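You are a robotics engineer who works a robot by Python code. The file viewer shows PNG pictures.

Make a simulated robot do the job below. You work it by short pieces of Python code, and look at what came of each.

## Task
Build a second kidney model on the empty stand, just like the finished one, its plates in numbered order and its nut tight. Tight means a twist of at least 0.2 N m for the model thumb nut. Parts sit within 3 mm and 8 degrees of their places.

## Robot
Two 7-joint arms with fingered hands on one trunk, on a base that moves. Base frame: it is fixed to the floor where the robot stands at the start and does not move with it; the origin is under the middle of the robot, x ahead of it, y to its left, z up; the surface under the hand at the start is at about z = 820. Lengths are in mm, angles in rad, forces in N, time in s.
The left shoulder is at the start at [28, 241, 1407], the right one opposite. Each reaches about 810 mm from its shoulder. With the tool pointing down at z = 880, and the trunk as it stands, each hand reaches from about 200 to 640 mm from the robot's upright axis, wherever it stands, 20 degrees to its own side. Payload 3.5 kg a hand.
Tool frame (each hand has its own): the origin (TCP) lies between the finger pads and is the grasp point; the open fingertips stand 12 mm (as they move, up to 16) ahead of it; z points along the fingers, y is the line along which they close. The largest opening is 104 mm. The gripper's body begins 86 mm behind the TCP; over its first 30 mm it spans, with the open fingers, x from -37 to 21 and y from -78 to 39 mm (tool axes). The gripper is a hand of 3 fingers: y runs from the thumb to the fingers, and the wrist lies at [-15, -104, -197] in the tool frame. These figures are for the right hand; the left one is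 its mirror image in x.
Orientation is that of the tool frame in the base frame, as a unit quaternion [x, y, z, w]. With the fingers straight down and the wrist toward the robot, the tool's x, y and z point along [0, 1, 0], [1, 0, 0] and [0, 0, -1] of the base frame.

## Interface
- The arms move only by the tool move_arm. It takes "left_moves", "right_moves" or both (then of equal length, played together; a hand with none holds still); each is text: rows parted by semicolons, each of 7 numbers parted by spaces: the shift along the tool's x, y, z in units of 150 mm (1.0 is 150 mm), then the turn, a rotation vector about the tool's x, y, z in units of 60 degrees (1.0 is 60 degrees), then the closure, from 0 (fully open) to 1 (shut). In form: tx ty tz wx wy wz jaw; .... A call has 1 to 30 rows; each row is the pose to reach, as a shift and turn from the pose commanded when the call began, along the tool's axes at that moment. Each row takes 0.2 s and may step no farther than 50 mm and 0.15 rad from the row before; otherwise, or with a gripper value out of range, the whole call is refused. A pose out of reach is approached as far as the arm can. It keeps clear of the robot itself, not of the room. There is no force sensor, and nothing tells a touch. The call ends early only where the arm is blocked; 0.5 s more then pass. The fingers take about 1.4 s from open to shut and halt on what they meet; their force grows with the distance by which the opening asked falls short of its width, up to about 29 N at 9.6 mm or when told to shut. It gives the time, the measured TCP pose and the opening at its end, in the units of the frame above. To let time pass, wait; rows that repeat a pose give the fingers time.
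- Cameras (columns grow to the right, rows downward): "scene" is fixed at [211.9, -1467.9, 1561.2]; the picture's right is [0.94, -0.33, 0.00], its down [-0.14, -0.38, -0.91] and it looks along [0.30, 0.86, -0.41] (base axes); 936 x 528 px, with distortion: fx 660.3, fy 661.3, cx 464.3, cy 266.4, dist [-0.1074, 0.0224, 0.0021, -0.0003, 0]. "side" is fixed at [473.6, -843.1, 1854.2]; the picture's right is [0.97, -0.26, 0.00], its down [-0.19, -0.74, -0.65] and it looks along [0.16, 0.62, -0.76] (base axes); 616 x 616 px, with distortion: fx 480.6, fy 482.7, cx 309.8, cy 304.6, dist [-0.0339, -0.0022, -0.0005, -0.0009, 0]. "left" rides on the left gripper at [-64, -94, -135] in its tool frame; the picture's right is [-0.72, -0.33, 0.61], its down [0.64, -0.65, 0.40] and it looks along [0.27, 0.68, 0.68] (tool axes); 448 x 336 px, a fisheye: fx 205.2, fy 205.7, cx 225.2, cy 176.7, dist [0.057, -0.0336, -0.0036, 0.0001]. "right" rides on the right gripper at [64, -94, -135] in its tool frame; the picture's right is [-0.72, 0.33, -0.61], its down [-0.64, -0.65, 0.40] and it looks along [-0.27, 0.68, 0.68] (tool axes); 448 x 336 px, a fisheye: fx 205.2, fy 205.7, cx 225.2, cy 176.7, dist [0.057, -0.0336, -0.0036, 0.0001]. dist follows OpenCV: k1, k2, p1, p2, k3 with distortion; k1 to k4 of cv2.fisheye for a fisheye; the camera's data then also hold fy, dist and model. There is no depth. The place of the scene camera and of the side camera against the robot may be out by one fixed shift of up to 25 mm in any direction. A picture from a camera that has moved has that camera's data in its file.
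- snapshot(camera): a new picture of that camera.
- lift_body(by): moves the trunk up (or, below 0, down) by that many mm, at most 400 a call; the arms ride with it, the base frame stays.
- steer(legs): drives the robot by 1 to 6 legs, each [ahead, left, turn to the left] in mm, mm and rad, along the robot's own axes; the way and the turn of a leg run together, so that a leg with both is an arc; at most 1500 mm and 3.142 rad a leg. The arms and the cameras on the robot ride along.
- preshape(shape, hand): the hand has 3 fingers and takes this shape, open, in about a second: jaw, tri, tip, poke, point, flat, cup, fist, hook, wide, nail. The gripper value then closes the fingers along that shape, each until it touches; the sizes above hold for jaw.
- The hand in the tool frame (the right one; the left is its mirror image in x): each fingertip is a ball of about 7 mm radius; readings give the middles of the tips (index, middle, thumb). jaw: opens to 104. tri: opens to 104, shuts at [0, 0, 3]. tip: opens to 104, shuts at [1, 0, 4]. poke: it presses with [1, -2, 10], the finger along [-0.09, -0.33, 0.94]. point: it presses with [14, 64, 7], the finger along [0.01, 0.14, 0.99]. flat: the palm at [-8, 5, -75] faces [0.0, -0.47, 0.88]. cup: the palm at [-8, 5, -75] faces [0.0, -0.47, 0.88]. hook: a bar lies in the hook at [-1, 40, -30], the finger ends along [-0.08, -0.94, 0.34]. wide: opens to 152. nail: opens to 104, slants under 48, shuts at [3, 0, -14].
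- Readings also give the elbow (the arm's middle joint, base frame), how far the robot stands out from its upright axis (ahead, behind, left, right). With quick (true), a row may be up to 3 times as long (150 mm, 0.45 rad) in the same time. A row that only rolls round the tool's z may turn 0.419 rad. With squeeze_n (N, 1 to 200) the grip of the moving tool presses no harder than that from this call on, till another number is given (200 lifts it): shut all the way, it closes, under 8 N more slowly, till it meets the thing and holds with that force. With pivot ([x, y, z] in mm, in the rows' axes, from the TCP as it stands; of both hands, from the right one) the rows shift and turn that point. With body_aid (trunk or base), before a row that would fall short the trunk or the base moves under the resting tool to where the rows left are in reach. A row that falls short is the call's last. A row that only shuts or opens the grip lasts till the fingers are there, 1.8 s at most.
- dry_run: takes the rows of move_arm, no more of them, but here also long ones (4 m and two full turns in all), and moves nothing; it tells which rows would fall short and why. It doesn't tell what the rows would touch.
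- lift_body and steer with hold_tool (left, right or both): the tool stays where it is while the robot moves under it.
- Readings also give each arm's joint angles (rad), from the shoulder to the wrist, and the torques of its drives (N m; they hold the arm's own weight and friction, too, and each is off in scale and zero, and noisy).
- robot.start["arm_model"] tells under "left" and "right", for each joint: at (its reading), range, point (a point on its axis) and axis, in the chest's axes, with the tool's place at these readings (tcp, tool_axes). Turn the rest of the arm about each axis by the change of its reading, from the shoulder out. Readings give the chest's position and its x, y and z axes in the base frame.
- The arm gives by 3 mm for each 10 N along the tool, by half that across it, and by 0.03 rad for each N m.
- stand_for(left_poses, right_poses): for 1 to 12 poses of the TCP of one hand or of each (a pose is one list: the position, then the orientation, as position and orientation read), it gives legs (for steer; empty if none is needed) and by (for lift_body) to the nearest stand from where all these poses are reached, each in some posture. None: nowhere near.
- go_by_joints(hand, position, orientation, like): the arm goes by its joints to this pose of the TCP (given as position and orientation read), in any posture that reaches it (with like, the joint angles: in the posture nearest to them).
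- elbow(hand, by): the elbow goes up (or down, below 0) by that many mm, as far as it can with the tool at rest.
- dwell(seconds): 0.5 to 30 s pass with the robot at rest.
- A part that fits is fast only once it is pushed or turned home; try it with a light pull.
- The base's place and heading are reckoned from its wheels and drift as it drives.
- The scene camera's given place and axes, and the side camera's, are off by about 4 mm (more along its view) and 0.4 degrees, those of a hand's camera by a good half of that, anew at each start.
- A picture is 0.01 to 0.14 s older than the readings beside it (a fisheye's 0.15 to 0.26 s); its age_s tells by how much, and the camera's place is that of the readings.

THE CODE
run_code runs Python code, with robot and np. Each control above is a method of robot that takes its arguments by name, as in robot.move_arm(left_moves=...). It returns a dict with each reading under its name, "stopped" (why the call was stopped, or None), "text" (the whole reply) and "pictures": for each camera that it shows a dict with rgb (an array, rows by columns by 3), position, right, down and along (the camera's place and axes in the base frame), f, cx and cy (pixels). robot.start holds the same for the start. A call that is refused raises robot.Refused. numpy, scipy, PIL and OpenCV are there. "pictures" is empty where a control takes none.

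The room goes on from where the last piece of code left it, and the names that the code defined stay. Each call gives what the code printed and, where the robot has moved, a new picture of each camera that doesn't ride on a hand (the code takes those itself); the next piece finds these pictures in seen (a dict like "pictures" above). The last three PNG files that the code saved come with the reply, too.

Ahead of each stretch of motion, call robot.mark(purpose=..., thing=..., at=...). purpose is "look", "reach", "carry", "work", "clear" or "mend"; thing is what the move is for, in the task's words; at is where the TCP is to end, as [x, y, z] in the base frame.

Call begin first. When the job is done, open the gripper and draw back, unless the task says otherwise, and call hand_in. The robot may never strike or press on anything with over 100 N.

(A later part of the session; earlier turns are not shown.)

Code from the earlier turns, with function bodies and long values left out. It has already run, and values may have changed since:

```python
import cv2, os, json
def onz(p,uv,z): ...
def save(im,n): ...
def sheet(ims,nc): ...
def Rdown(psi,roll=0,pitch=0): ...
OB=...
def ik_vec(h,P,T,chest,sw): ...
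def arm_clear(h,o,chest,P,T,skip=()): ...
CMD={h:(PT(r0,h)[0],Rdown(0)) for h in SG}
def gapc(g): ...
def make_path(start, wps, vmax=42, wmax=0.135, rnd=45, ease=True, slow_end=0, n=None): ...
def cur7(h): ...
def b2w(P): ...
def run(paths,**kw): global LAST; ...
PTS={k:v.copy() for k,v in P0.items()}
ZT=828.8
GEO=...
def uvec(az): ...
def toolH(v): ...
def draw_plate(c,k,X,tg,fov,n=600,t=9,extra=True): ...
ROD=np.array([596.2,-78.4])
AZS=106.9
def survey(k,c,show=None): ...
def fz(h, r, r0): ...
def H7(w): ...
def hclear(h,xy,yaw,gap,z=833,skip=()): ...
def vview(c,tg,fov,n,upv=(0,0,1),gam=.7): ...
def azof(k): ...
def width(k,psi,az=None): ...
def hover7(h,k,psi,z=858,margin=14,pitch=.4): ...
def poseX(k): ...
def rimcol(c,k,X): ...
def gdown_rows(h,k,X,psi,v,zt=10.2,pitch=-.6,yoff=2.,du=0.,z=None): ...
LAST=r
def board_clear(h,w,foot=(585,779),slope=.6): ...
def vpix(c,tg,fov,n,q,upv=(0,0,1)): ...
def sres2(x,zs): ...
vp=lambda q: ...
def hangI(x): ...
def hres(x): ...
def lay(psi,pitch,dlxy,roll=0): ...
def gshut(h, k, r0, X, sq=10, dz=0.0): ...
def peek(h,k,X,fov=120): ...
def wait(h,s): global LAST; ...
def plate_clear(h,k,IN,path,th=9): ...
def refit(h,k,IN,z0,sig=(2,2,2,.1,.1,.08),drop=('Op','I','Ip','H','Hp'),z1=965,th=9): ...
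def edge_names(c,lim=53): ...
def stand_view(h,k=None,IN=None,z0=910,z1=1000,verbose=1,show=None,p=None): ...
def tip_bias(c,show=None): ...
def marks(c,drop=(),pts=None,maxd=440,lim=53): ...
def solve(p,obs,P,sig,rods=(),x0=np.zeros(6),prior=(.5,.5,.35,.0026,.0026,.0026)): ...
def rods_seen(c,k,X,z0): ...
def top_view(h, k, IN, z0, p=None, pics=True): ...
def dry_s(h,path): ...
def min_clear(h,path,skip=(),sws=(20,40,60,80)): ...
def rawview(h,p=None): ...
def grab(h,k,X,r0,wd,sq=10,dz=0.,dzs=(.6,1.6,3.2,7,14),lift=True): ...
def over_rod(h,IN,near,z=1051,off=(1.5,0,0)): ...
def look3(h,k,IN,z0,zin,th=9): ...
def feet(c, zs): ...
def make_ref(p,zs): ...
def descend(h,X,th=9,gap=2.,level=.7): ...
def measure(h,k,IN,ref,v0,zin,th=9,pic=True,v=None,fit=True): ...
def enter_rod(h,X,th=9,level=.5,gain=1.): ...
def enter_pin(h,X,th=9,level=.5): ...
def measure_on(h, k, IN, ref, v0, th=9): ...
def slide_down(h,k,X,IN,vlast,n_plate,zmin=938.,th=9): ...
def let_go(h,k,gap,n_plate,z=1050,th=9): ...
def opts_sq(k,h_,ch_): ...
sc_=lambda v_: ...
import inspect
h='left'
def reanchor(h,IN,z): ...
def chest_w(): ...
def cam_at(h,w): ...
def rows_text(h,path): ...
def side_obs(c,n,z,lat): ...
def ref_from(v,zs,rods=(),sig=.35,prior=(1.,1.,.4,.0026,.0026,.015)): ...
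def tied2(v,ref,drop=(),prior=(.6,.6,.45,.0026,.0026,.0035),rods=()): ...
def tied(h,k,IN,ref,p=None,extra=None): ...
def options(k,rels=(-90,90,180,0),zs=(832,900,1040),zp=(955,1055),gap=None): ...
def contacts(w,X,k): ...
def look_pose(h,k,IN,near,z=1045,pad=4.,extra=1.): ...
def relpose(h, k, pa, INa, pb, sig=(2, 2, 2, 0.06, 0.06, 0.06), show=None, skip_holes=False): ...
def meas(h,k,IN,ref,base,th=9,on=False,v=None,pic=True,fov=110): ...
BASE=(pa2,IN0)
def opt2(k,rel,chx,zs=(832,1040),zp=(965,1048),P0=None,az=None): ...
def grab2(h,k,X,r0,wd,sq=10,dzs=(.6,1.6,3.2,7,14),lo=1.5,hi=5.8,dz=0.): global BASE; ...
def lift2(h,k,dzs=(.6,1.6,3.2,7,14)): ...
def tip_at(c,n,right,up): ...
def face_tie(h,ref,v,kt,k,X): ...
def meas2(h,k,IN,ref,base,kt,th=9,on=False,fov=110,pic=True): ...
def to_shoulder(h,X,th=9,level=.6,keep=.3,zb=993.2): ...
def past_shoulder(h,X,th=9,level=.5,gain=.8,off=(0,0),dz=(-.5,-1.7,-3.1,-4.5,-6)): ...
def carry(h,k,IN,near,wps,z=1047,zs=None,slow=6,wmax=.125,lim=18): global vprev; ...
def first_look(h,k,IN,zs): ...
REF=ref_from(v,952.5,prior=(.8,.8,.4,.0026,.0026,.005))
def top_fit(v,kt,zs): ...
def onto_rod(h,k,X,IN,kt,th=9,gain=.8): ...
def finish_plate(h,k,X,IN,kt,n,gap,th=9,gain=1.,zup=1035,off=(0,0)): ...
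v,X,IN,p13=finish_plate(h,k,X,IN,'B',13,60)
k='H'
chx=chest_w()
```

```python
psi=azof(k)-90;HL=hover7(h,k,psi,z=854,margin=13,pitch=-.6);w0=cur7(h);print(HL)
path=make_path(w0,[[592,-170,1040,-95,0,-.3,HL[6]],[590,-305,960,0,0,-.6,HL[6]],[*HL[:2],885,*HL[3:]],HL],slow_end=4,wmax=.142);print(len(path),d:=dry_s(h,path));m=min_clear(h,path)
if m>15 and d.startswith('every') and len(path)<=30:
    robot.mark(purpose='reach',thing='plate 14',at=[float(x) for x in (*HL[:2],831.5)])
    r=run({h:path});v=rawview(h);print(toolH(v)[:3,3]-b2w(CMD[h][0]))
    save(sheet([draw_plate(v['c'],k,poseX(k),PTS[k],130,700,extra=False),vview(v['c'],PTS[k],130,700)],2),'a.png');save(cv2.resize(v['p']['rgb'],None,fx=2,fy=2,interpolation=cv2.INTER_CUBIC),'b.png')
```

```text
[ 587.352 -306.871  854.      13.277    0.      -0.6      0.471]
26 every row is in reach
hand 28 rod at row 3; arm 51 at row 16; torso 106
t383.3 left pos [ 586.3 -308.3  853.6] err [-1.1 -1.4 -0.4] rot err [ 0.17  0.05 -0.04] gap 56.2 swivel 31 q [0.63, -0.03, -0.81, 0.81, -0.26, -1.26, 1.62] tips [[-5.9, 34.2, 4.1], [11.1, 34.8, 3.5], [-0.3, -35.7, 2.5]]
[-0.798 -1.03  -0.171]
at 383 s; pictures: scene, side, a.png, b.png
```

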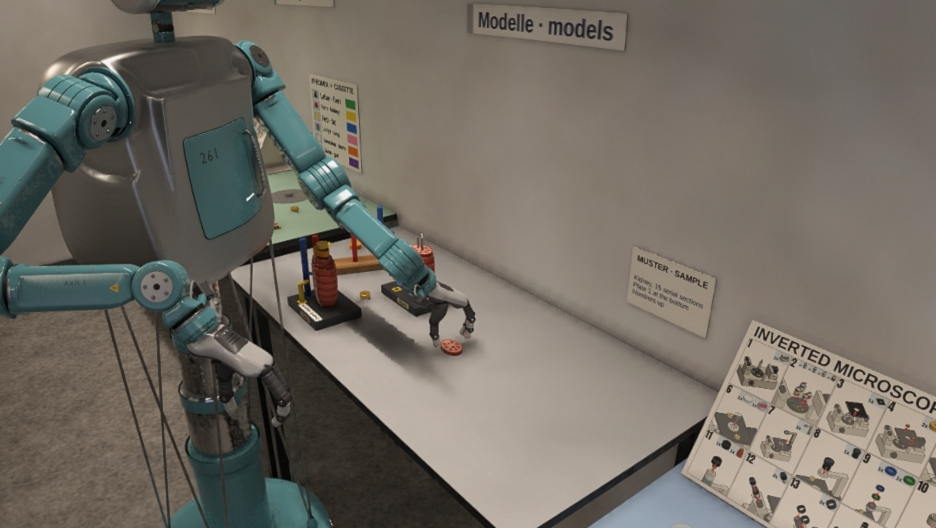

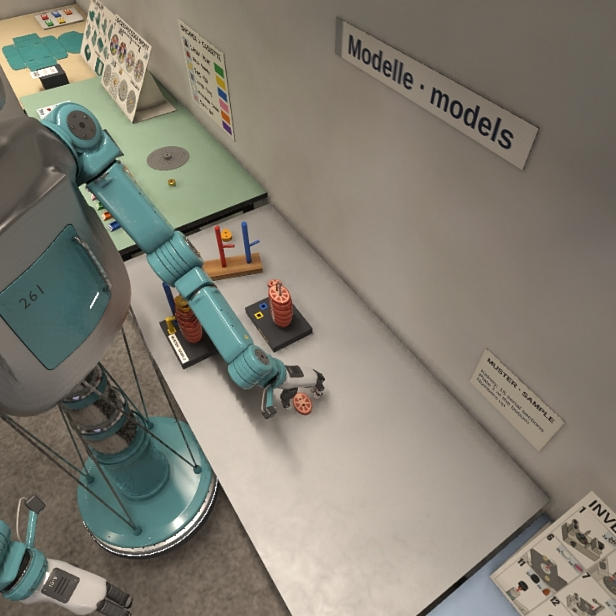

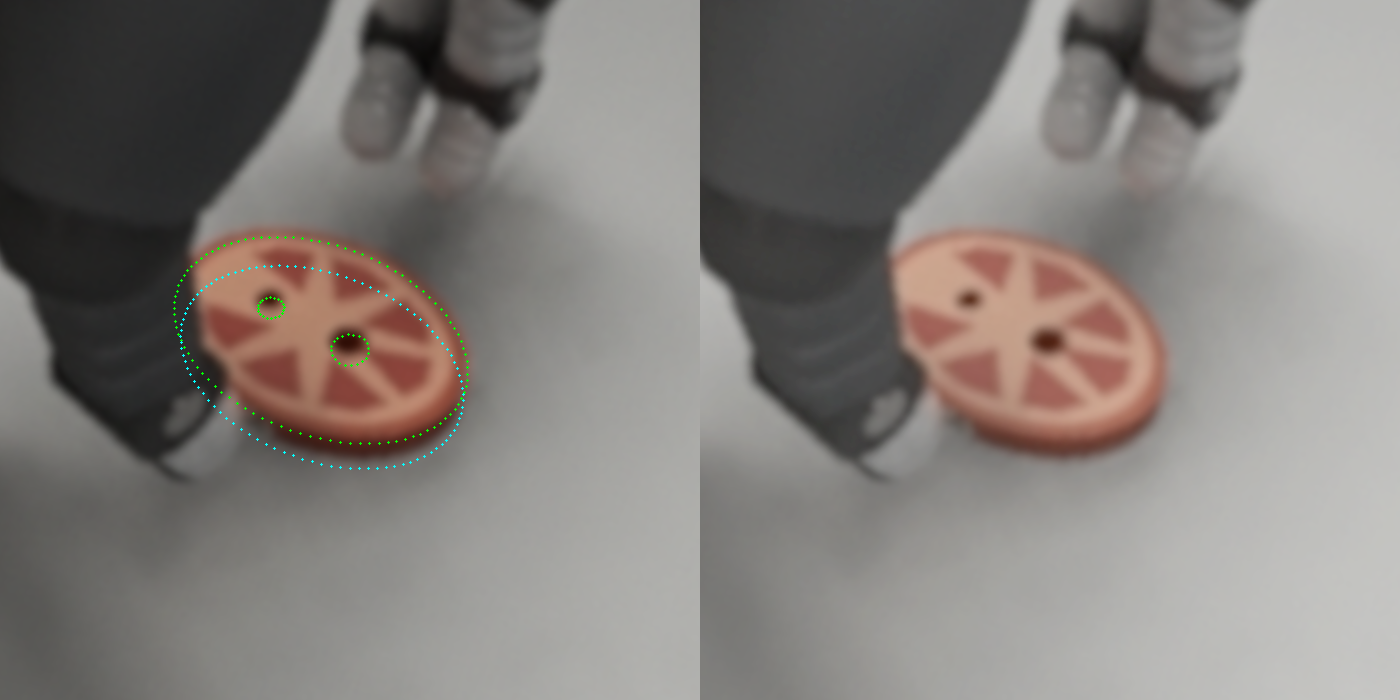

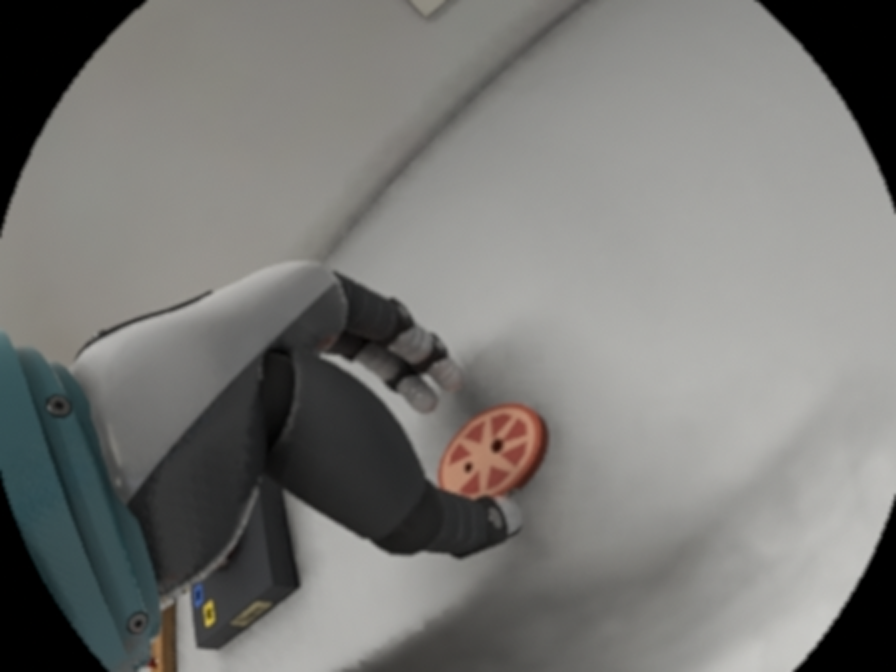

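```python
g0=GEO[k]
c=v['c'];a=onz(c,vpix(c,PTS[k],130,700,(0,0,1),(347,341)) if 'upv' in inspect.signature(vpix).parameters and list(inspect.signature(vpix).parameters)[4]=='upv' else vpix(c,PTS[k],130,700,(347,341)),ZT);sft=a-PTS[k];sft[2]=0;print(sft);PTS[k]=PTS[k]+sft;PTS[k+'p']=PTS[k+'p']+sft
sh=[];X=survey(k,v['c'],sh);save(sheet(sh,2),'b.png');print(rimcol(v['c'],k,X))
psi=np.degrees(np.arctan2(X[1,0],X[0,0]))-90;print(psi,width(k,psi))
rows=gdown_rows(h,k,X,psi,v,zt=9.9,du=-.4);rows[:,6]=gapc(width(k,psi)+11);print(rows.round(2));m=min_clear(h,rows);print(d:=dry_s(h,rows));ct_=contacts(rows[-1],X,k);print(ct_);wd=(ct_[0][0]+ct_[1][0])/2-ct_[2][0]-14
if abs(GEO[k][1]-g0[1])<2 and m>10 and d.startswith('every') and np.linalg.norm(sft)<4:
    r0=LAST;r=run({h:rows});print('force',fz(h,r,r0),wd);p=peek(h,k,X)
```

```text
[1.031 1.734 0.   ]
H spacing 18.08 az 102.6 [ 595.59 -320.3   829.65] size [59.3 43.2  7.2  0. ] err 0.30 n 55
(array([67., 33., 26.], dtype=float32), np.float32(0.49), np.float32(0.38), 4.8)
12.642277629676329 43.19247350903254
[[ 591.11 -304.28  847.47   11.11    0.     -0.6     0.48]
 [ 591.11 -304.28  840.67   11.11    0.     -0.6     0.48]
 [ 591.11 -304.28  834.17   11.11    0.     -0.6     0.48]
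 [ 591.11 -304.28  831.67   11.11    0.     -0.6     0.48]
 [ 591.11 -304.28  830.67   11.11    0.     -0.6     0.48]]
hand 64 table at row 4; arm 68 at row 0; torso 92
every row is in reach
[(np.float64(25.4), np.float64(-7.0)), (np.float64(24.6), np.float64(13.0)), (np.float64(-31.4), np.float64(-2.0))]
t384.6 left pos [ 592.3 -305.6  832. ] err [ 1.2 -1.3  1.3] rot err [ 0.18  0.05 -0.08] gap 54.1 swivel 39 q [0.68, -0.02, -0.93, 0.67, -0.18, -1.14, 1.67] tips [[-5.8, 33.4, 4.3], [11.4, 34.1, 4.1], [-0.3, -35.7, 2.5]]
force [-2.4 -0.1  9.3] 42.4
at 385 s; pictures: scene, side, b.png, a.png
```

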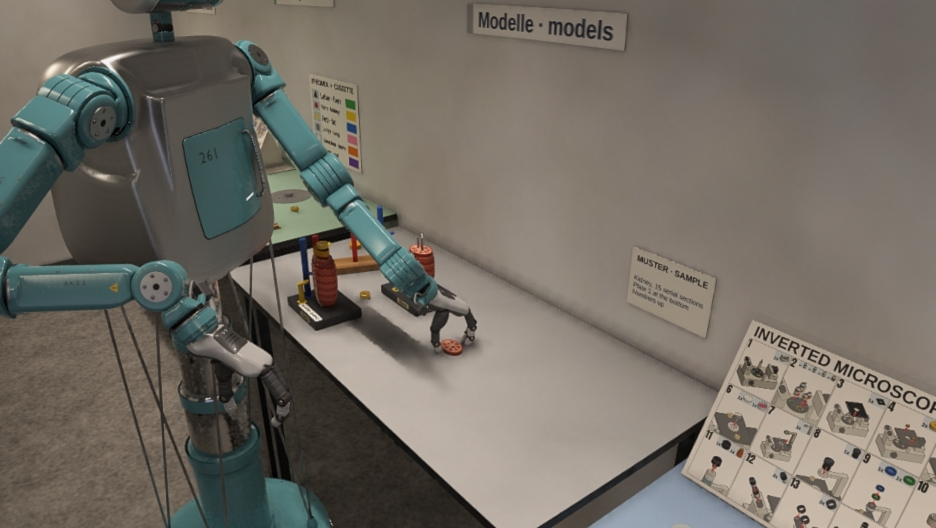

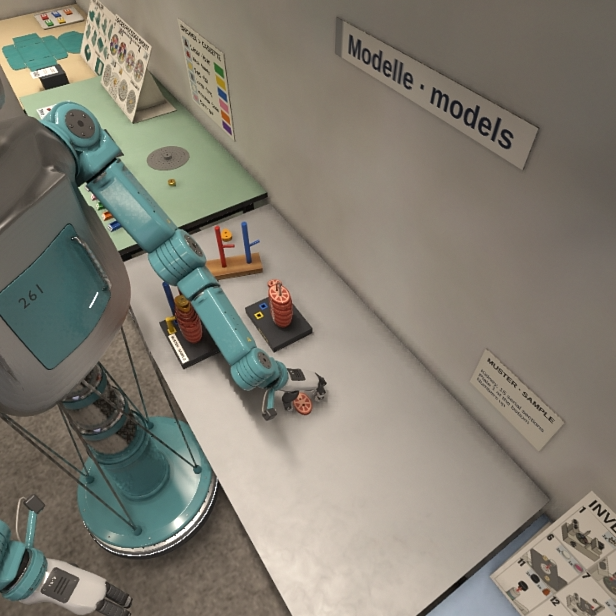

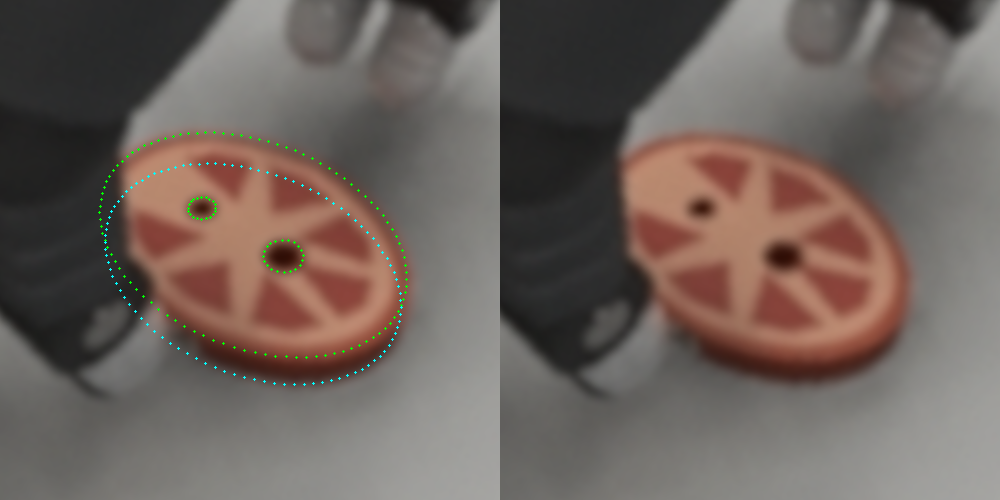

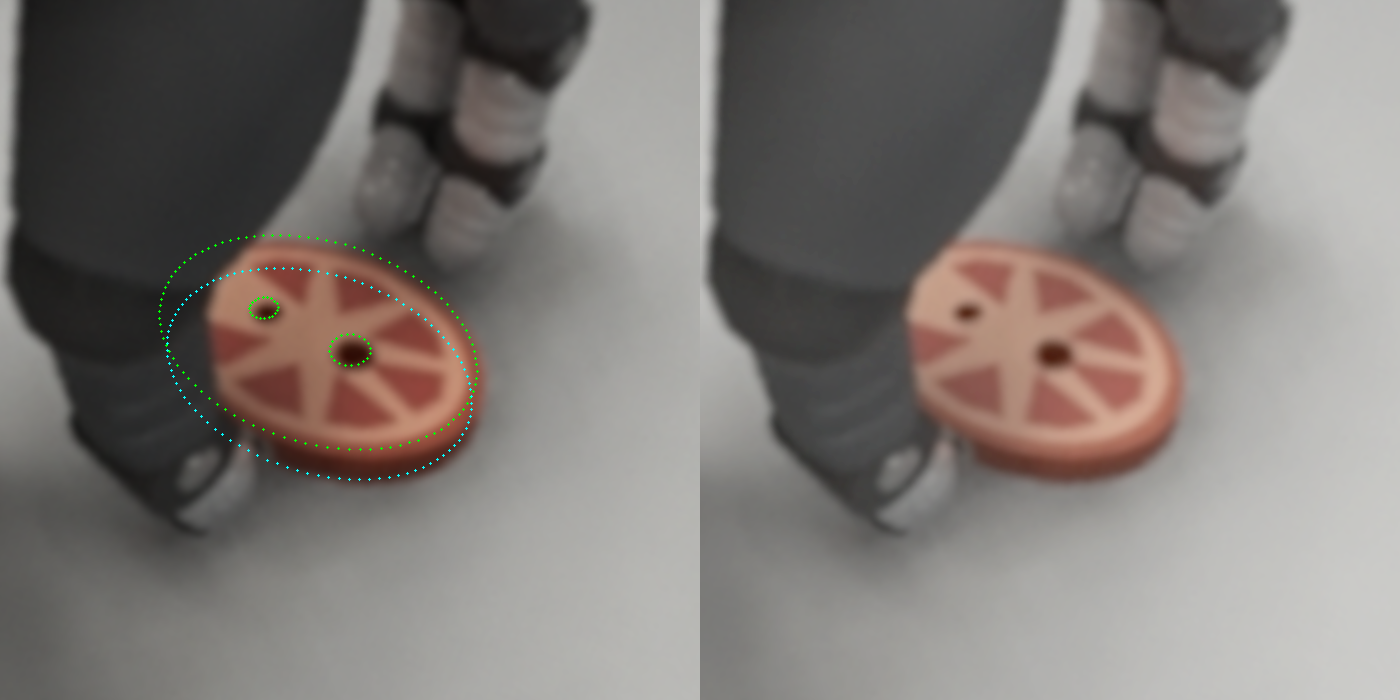

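```python
IN,ok=grab2(h,k,X,r0,wd)
```

```text
t385.3 left pos [ 592.3 -305.9  832.1] err [ 1.2 -1.6  1.4] rot err [ 0.    0.19 -0.08] gap 43.1 swivel 39 q [0.68, -0.02, -0.93, 0.67, -0.18, -1.14, 1.67] tips [[-6.1, 26.7, 4.6], [11.1, 26.0, 4.5], [-0.1, -33.1, 2.2]]
t 386.3 opening 34.5 tip gap 37.5 [[-6.0, 20.0, 4.2], [10.8, 20.2, 3.9], [1.4, -31.4, 3.6]]
force [-2.5 -0.7  7.7] sink 4.9
shift [0.01 1.82 0.06] +- [0.11 0.16 0.24] turn [ 0.    0.   -0.69] +- [0.   0.   0.16] rms [(1437, 0.25)]
in hand [-5.36 -4.84  1.89] yaw 91.3 tilt [-0.   0.6] | tips from rim [4.1, 4.6, 4.8] above top [-2.1 -1.7 -2. ] holes px [[238.45, 221.63], [222.83, 234.07]]
t387.8 left pos [ 590.  -303.   843.9] err [-1.1  1.3 -0.8] rot err [ 0.02  0.03 -0.08] gap 32.9 swivel 38 q [0.65, 0.02, -0.92, 0.8, -0.18, -1.21, 1.65] tips [[-7.3, 19.9, 3.8], [10.8, 20.2, 3.9], [1.4, -31.4, 3.6]]
rel: in hand [-5.32 -4.73  2.14] tilt [0.  1.7] sd [0.05 0.07 0.1 ] rms 0.008 2418
tips moved [-0.1  0.   0. ] OK
at 388 s; pictures: scene, side, a.png
```

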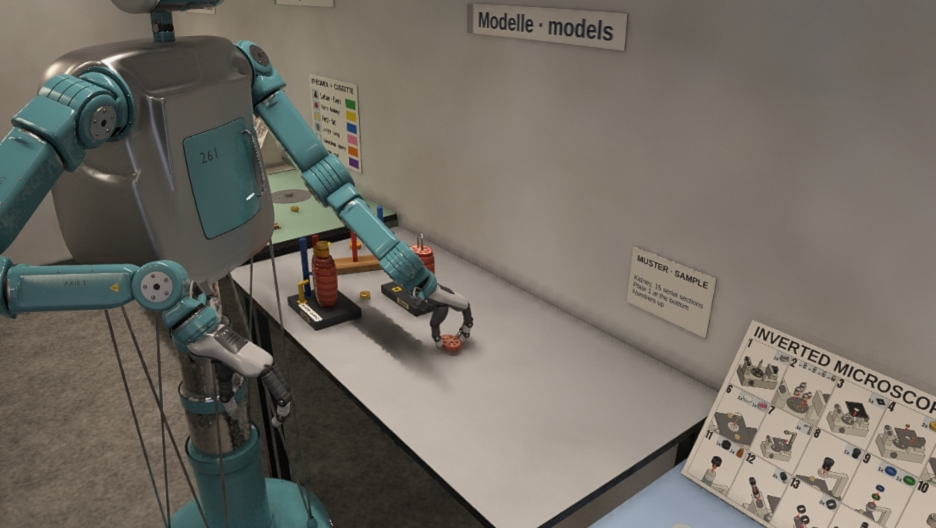

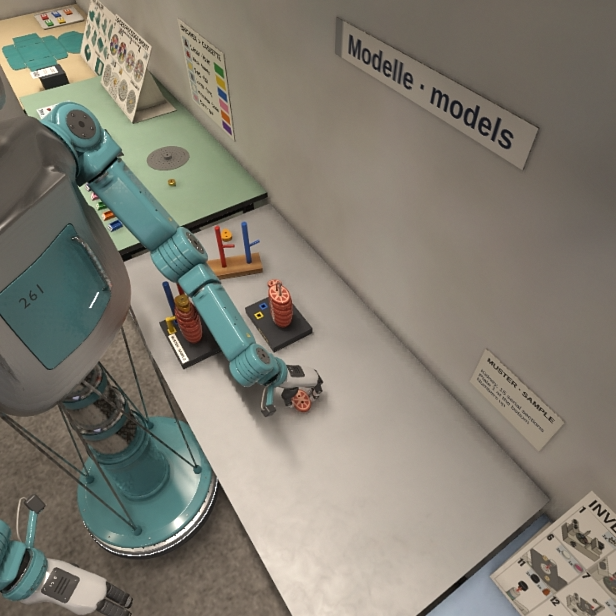

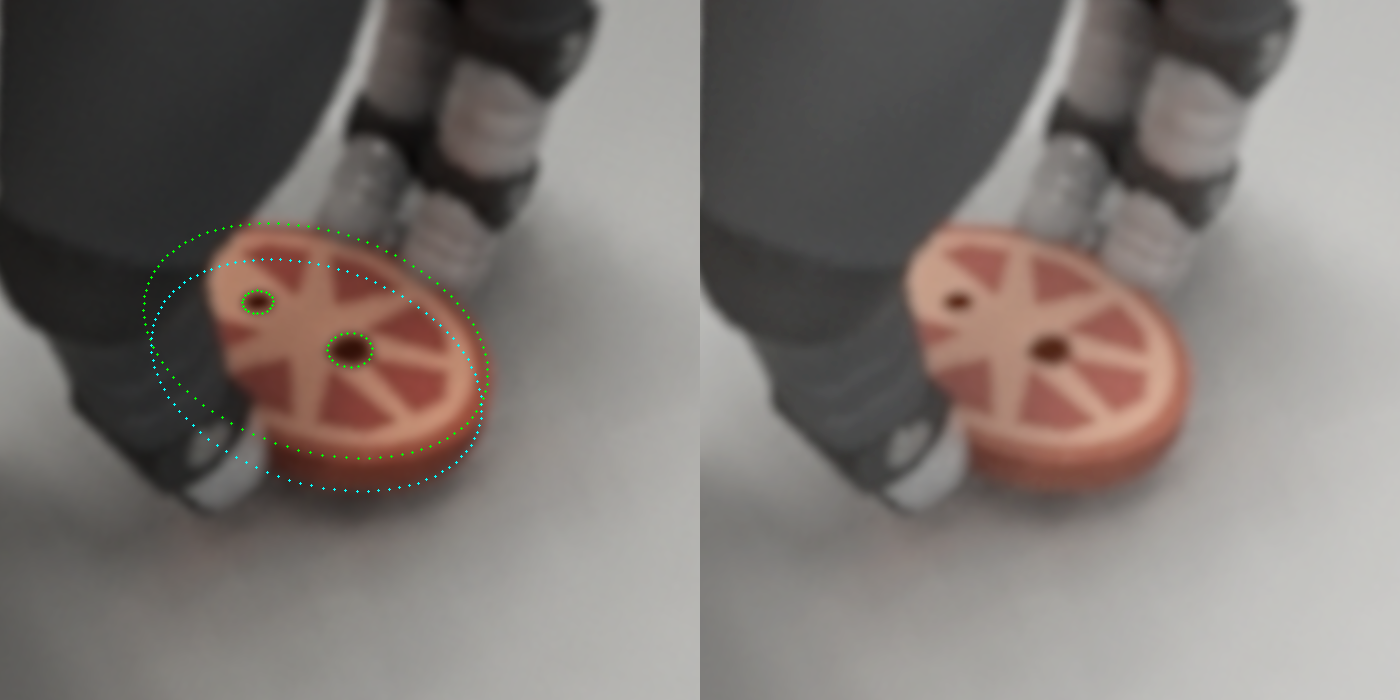

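```python
w0=cur7(h);path,ok=carry(h,k,IN,18,[[w0[0],w0[1]+5,950,w0[3],0,-.6,1],[598,-170,1047,15,0,-.8,1]],z=1045)
if ok: r=run({h:path});v,X,IN=first_look(h,k,IN,961.5)
```

```text
offset 7.0
[ 597.   -58.  1047.3   17.2    0.    -1.7    1. ]
15 every row is in reach
hand 29 rod at row 12; arm 53 at row 8; torso 113
['25tab', '50tab', '84tab', '115tab', '134sta', '113sta', '98sta', '84rod', '58rod', '37rod', '28rod', '27rod', '27rod', '28rod', '28rod']
t391.3 left pos [ 596.4  -59.1 1047.1] err [-0.6 -1.1 -0.2] rot err [0.19 0.08 0.02] gap 32.2 swivel 56 q [0.23, 0.82, -0.46, 2.17, 0.17, -1.83, 1.45] tips [[-7.3, 19.9, 3.8], [10.8, 20.2, 3.9], [0.0, -31.6, 2.6]]
37.6
rel: in hand [-5.65 -4.65  2.15] tilt [0.1 1.9] sd [0.05 0.07 0.11] rms 0.018 2354
rt [-0.05 -0.8 ] misfit 0.65 
pt [-0.5  0.5] misfit 0.68 
dv [ 0.1  -0.02  0.  ] [-0.02 -0.03 -0.01] {'rs': [0.4, 0.3]} n 4 0
dict_keys(['G', 'ys', 'bs', 'rs'])
at 391 s; pictures: scene, side, a.png
```

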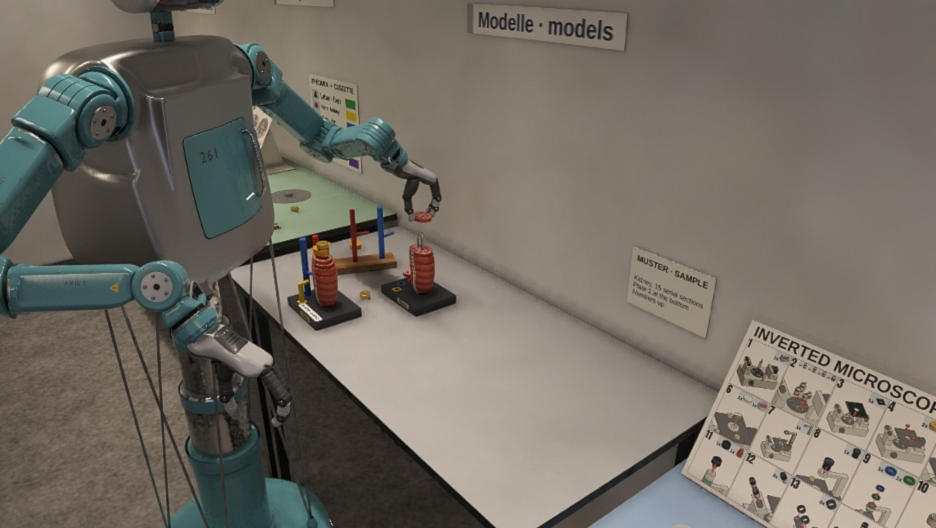

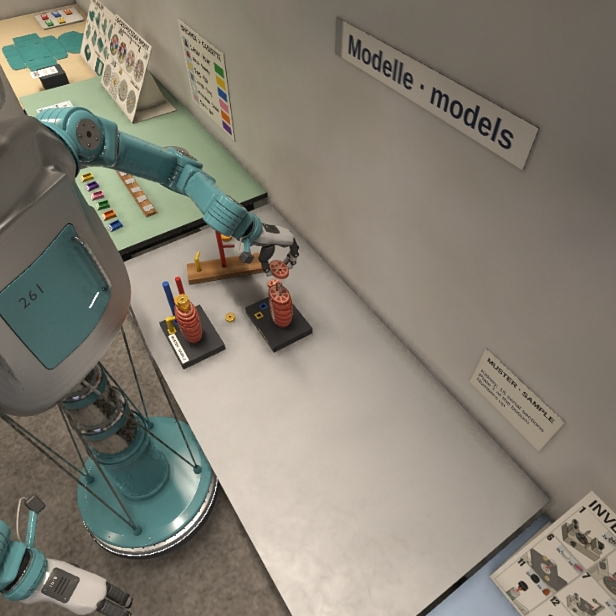

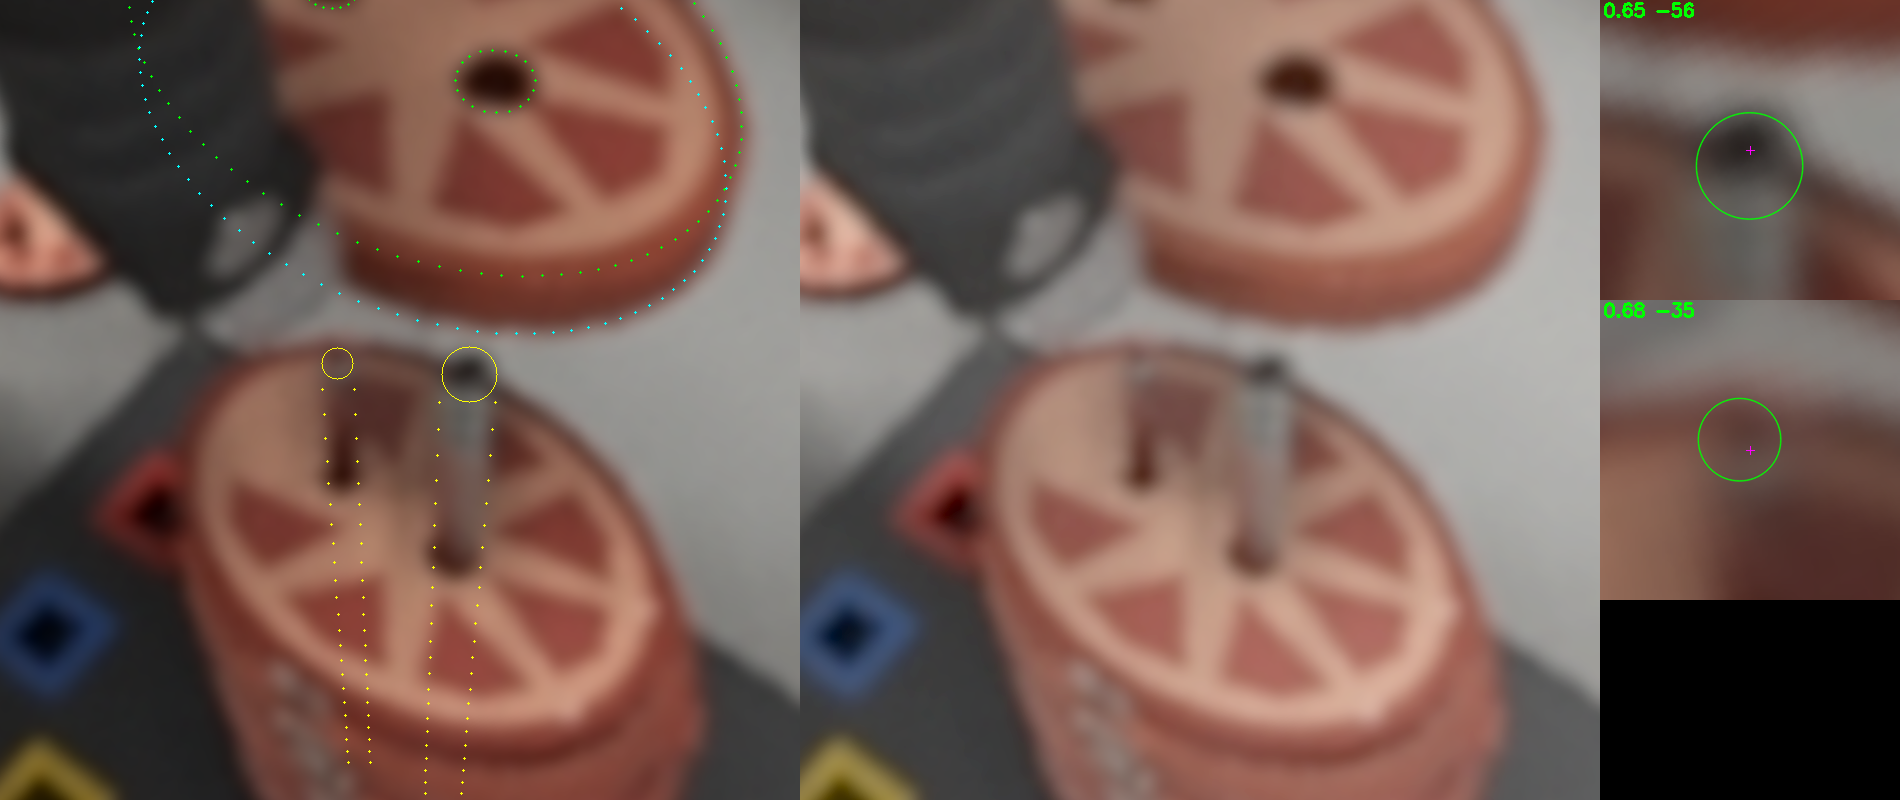

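```python
v['obs'].pop('rs');vv=dict(v)
for up in(0,-.6):
    vv['obs']=dict(v['obs'],rt=tip_at(v['c'],'rt',-.05,up));REF=ref_from(vv,961.5,prior=(.8,.8,.4,.0026,.0026,.005));REF['skip']=('rs',);top_fit(REF,'D',961.5)
v,X,IN=meas(h,k,IN,REF,BASE,v=REF,pic=False)
```

```text
dv [ 0.15 -0.03 -0.01] [-0.05  0.01  0.  ] {} n 4 0
feet [-0.68 -0.02] [0.12 0.4 ]
top plate [-0.27  0.45 -1.07] [ 0.4 -0.4  0.2]
dv [0.5  0.48 0.12] [-0.12  0.04  0.07] {} n 4 0
feet [-0.34  0.37] [0.42 0.77]
top plate [-0.12  0.59 -0.44] [ 0.1 -0.3  0.2]
rel: in hand [-5.65 -4.65  2.15] tilt [0.1 1.9] sd [0.05 0.07 0.11] rms 0.018 2354
hole - rod [ 4.66  4.59 28.86] pin hole - pin [ 4.51  4.49 45.53] turn [-0.1  0.3  0.5] tool-cmd [ 0.1 -0.5  0.5]
at 391 s; pictures: none, as the robot has not moved
```

```python
r=descend(h,X,gap=2.8);v,X,IN=meas2(h,k,IN,REF,BASE,'D')
```

```text
t392.6 left pos [ 592.1  -61.4 1021.8] err [-0.3  1.2  0.6] rot err [-0.13 -0.22 -0.02] gap 32.2 swivel 57 q [0.2, 0.82, -0.51, 2.14, 0.12, -1.75, 1.49] tips [[-7.3, 19.9, 3.8], [10.8, 20.2, 3.9], [0.0, -31.6, 2.6]]
dv [0.24 0.1  0.04] [-0.06 -0.03  0.07] {} n 3 0
face tie px [ 0.07 -0.07] n 2147 rms 0.018
dv [0.19 0.2  0.02] [-0.08 -0.03  0.06] {} n 4 0
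rel: in hand [-5.56 -4.53  2.33] tilt [-0.1  1.9] sd [0.05 0.07 0.1 ] rms 0.016 2356
hole - rod [-0.17  1.07  2.15] pin hole - pin [-0.17  1.03 18.79] turn [-0.  -0.2  0. ] tool-cmd [-0.3  0.5  0.1]
at 393 s; pictures: scene, side, a.png
```

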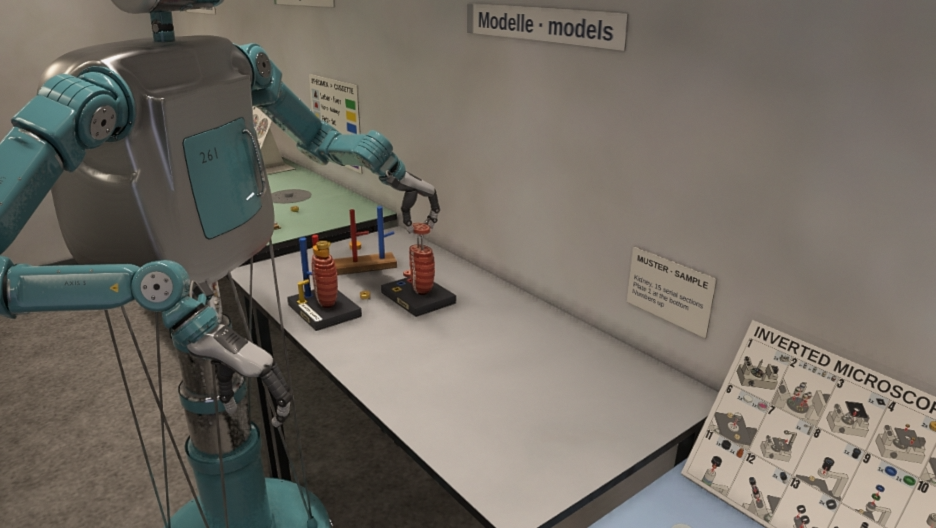

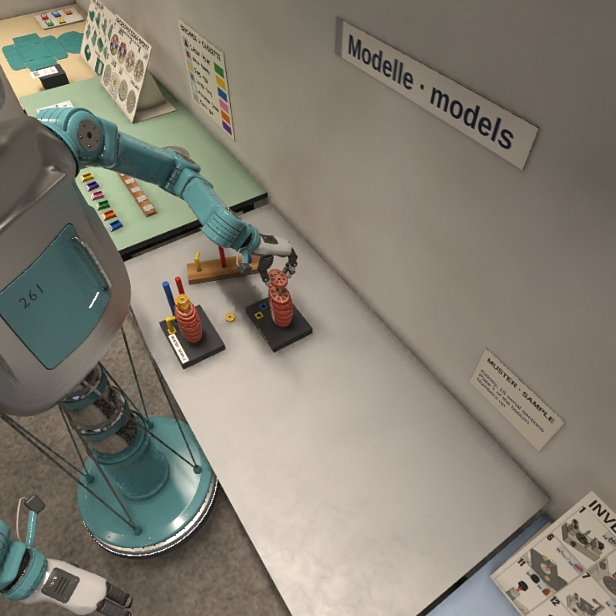

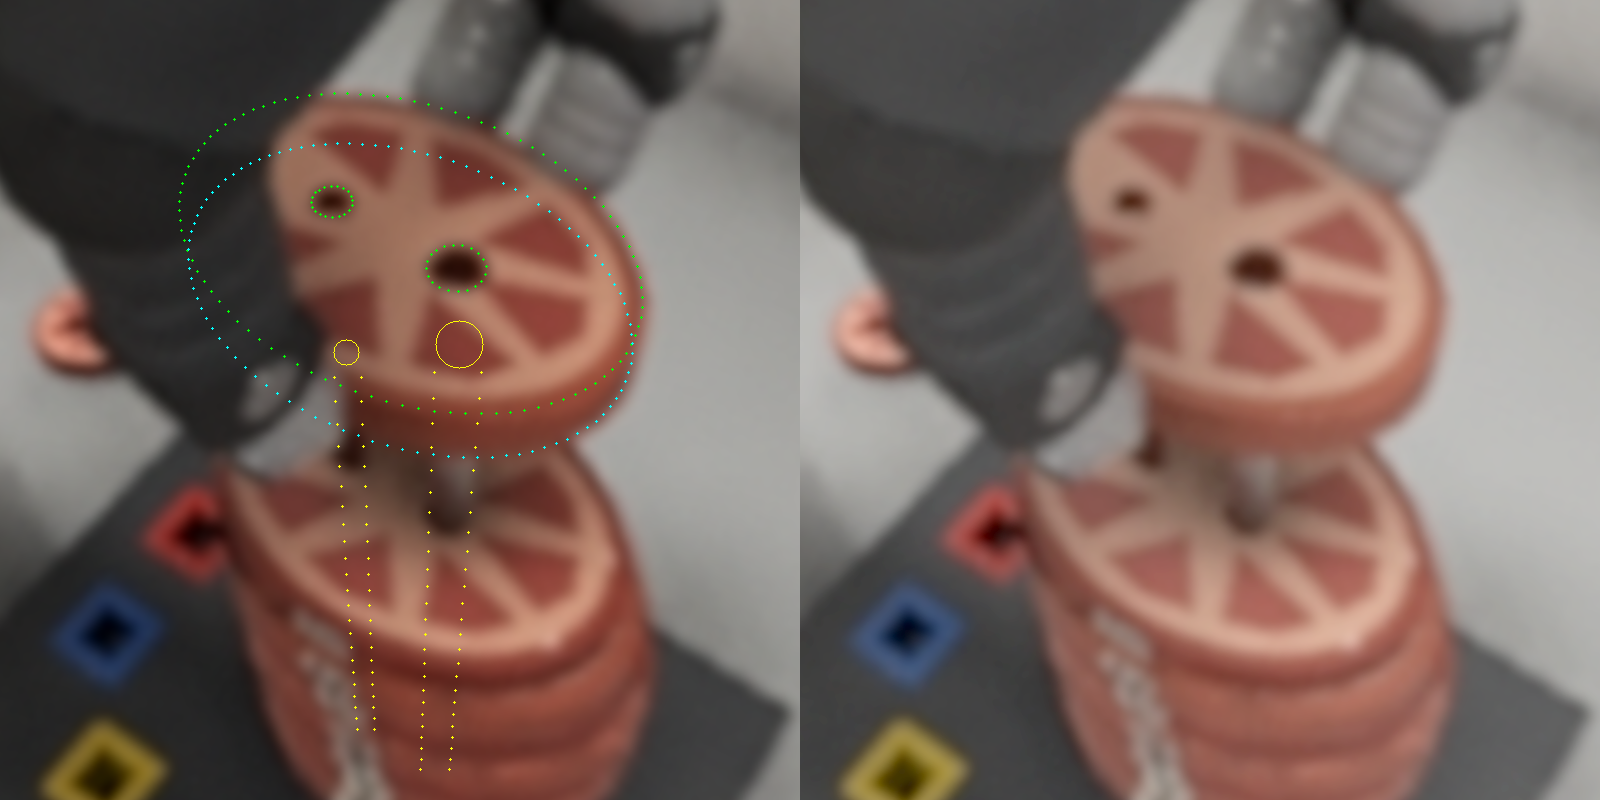

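```python
v,X,IN=onto_rod(h,k,X,IN,'D',gain=.95)
```

```text
t393.9 left pos [ 592.8  -63.1 1013.8] err [ 0.2  0.6 -1.1] rot err [-0.15 -0.33  0.03] gap 32.2 swivel 57 q [0.2, 0.81, -0.52, 2.12, 0.1, -1.74, 1.49] tips [[-7.3, 19.9, 3.8], [10.8, 20.2, 3.9], [0.0, -31.6, 2.6]]
force [-0.2  0.5 -0.1]
dv [0.11 0.11 0.04] [ 0.07 -0.02  0.2 ] {'G': [0.1, -1.9]} n 3 0
face tie px [ 0.33 -0.01] n 1851 rms 0.020
dv [0.17 0.48 0.14] [-0.   -0.01  0.22] {'G': [0.1, -1.9]} n 4 0
rel: in hand [-5.62 -4.72  2.1 ] tilt [-0.2  1.6] sd [0.05 0.07 0.11] rms 0.009 1964
hole - rod [ 0.39 -0.23 -4.1 ] pin hole - pin [ 0.4  -0.28 12.61] turn [ 0.2 -0.4  0. ] tool-cmd [ 0.2  0.3 -0.1]
t394.8 left pos [ 591.3  -63.9 1003.3] err [-1.1 -0.4 -1.2] rot err [ 0.22 -0.02  0.22] gap 32.1 swivel 56 q [0.19, 0.8, -0.53, 2.09, 0.09, -1.71, 1.5] tips [[-7.3, 19.9, 3.8], [10.8, 20.2, 3.9], [0.0, -31.6, 2.6]]
force [ 0.6 -0.4 -0.6]
dv [0.1  0.39 0.11] [ 0.09 -0.   -0.03] {} n 2 0
face tie px [0.47 0.07] n 1352 rms 0.020
dv [0.26 0.86 0.27] [0.   0.01 0.02] {} n 3 0
rel: in hand [-5.57 -4.54  2.28] tilt [-0.1  1.7] sd [0.05 0.08 0.12] rms 0.011 1957
hole - rod [ -0.39   0.1  -14.86] pin hole - pin [-0.39  0.05  1.88] turn [0.2 0.1 0. ] tool-cmd [-0.4  0.3 -0.3]
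at 395 s; pictures: scene, side, a.png
```

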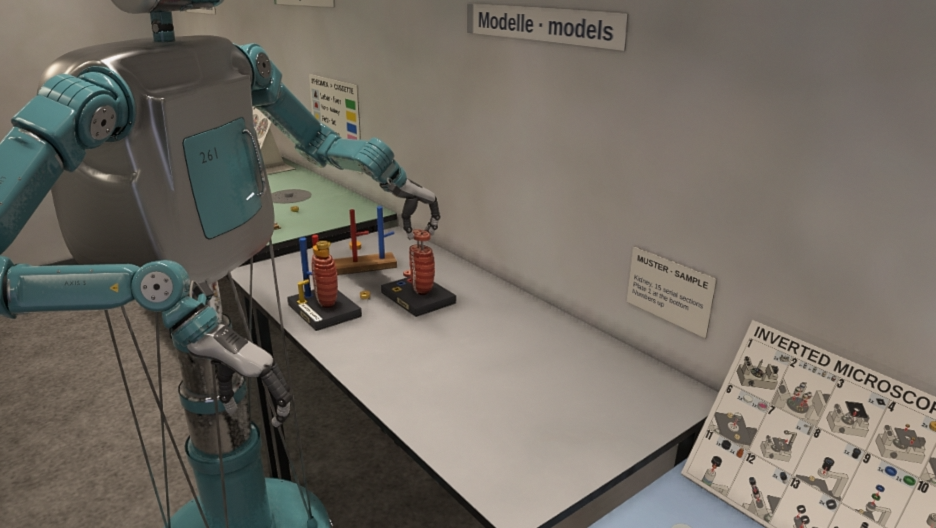

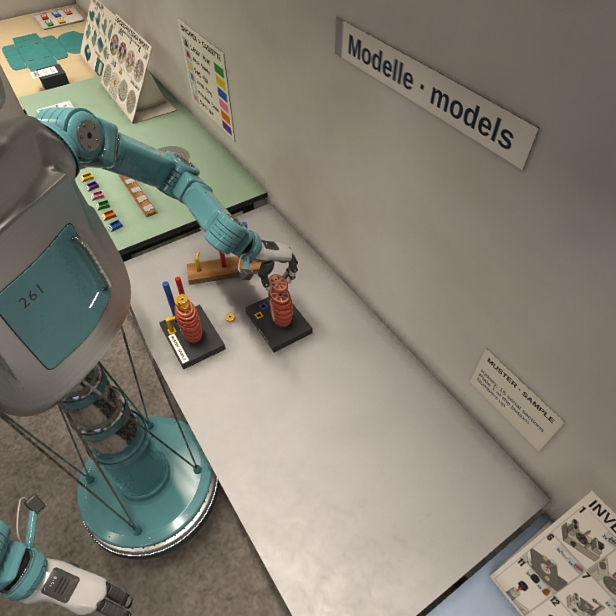

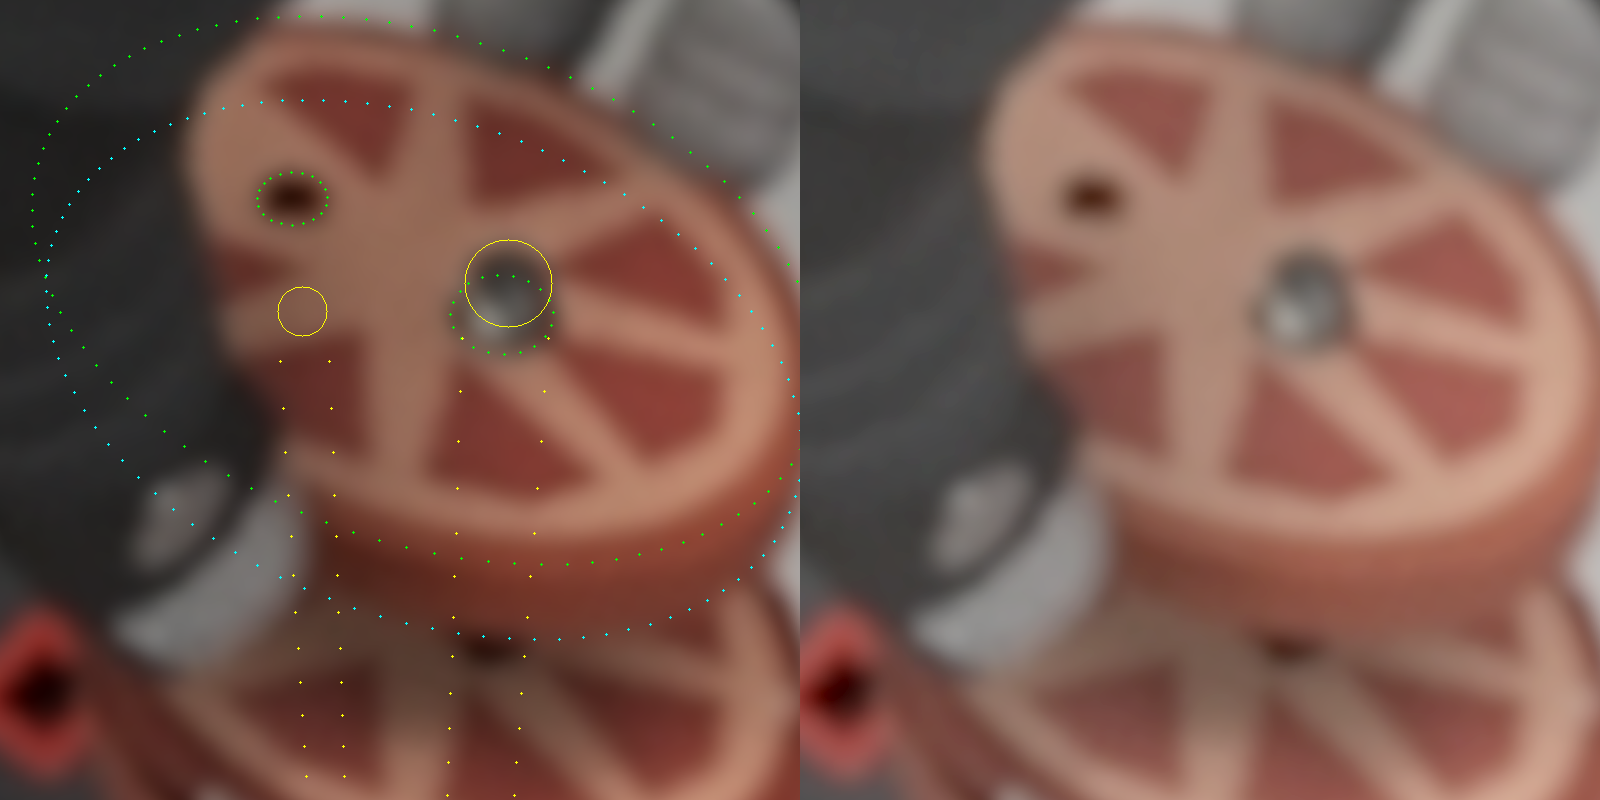

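```python
v,X,IN,p14=finish_plate(h,k,X,IN,'D',14,55,gain=.5)
```

```text
t396.2 left pos [590.8 -63.5 997.2] err [-1.8 -0.  -1.3] rot err [0.31 0.04 0.26] gap 32.1 swivel 56 q [0.18, 0.79, -0.54, 2.08, 0.08, -1.7, 1.5] tips [[-7.3, 19.9, 3.8], [10.8, 20.2, 3.9], [0.0, -31.6, 2.6]]
force [ 1.6 -0.1 -1.3]
dv [0.41 0.35 0.11] [ 0.08 -0.06 -0.07] {} n 2 0
face tie px [0.44 0.46] n 1067 rms 0.018
dv [0.85 0.66 0.37] [0.01 0.01 0.04] {} n 3 0
rel: in hand [-5.67 -4.69  1.92] tilt [0.2 0.9] sd [0.05 0.08 0.11] rms 0.042 1952
hole - rod [ -0.02   0.07 -20.69] pin hole - pin [ 0.06  0.05 -4.02] turn [ 0.2 -0.8 -0.2] tool-cmd [-0.2  0.4 -0.4]
t397.0 left pos [593.3 -63.8 973.9] err [ 0.7 -0.3 -0.6] rot err [0.31 0.04 0.26] gap 32.1 swivel 56 q [0.16, 0.77, -0.56, 2.01, 0.04, -1.63, 1.52] tips [[-7.3, 19.9, 3.8], [10.8, 20.2, 3.9], [0.0, -31.6, 2.6]]
force [-1.4  1.3  0.2] slip (array([-0.09,  0.04]), np.float64(0.9))
t399.5 left pos [ 593.3  -63.1 1032.5] err [ 0.7  0.4 -2.5] rot err [ 0.28 -0.21 -0.32] gap 55.7 swivel 56 q [0.23, 0.82, -0.48, 2.15, 0.18, -1.79, 1.46] tips [[-6.7, 34.5, 4.0], [10.9, 35.1, 4.0], [0.6, -36.4, 3.0]]
at 400 s; pictures: scene, side, a.png
```

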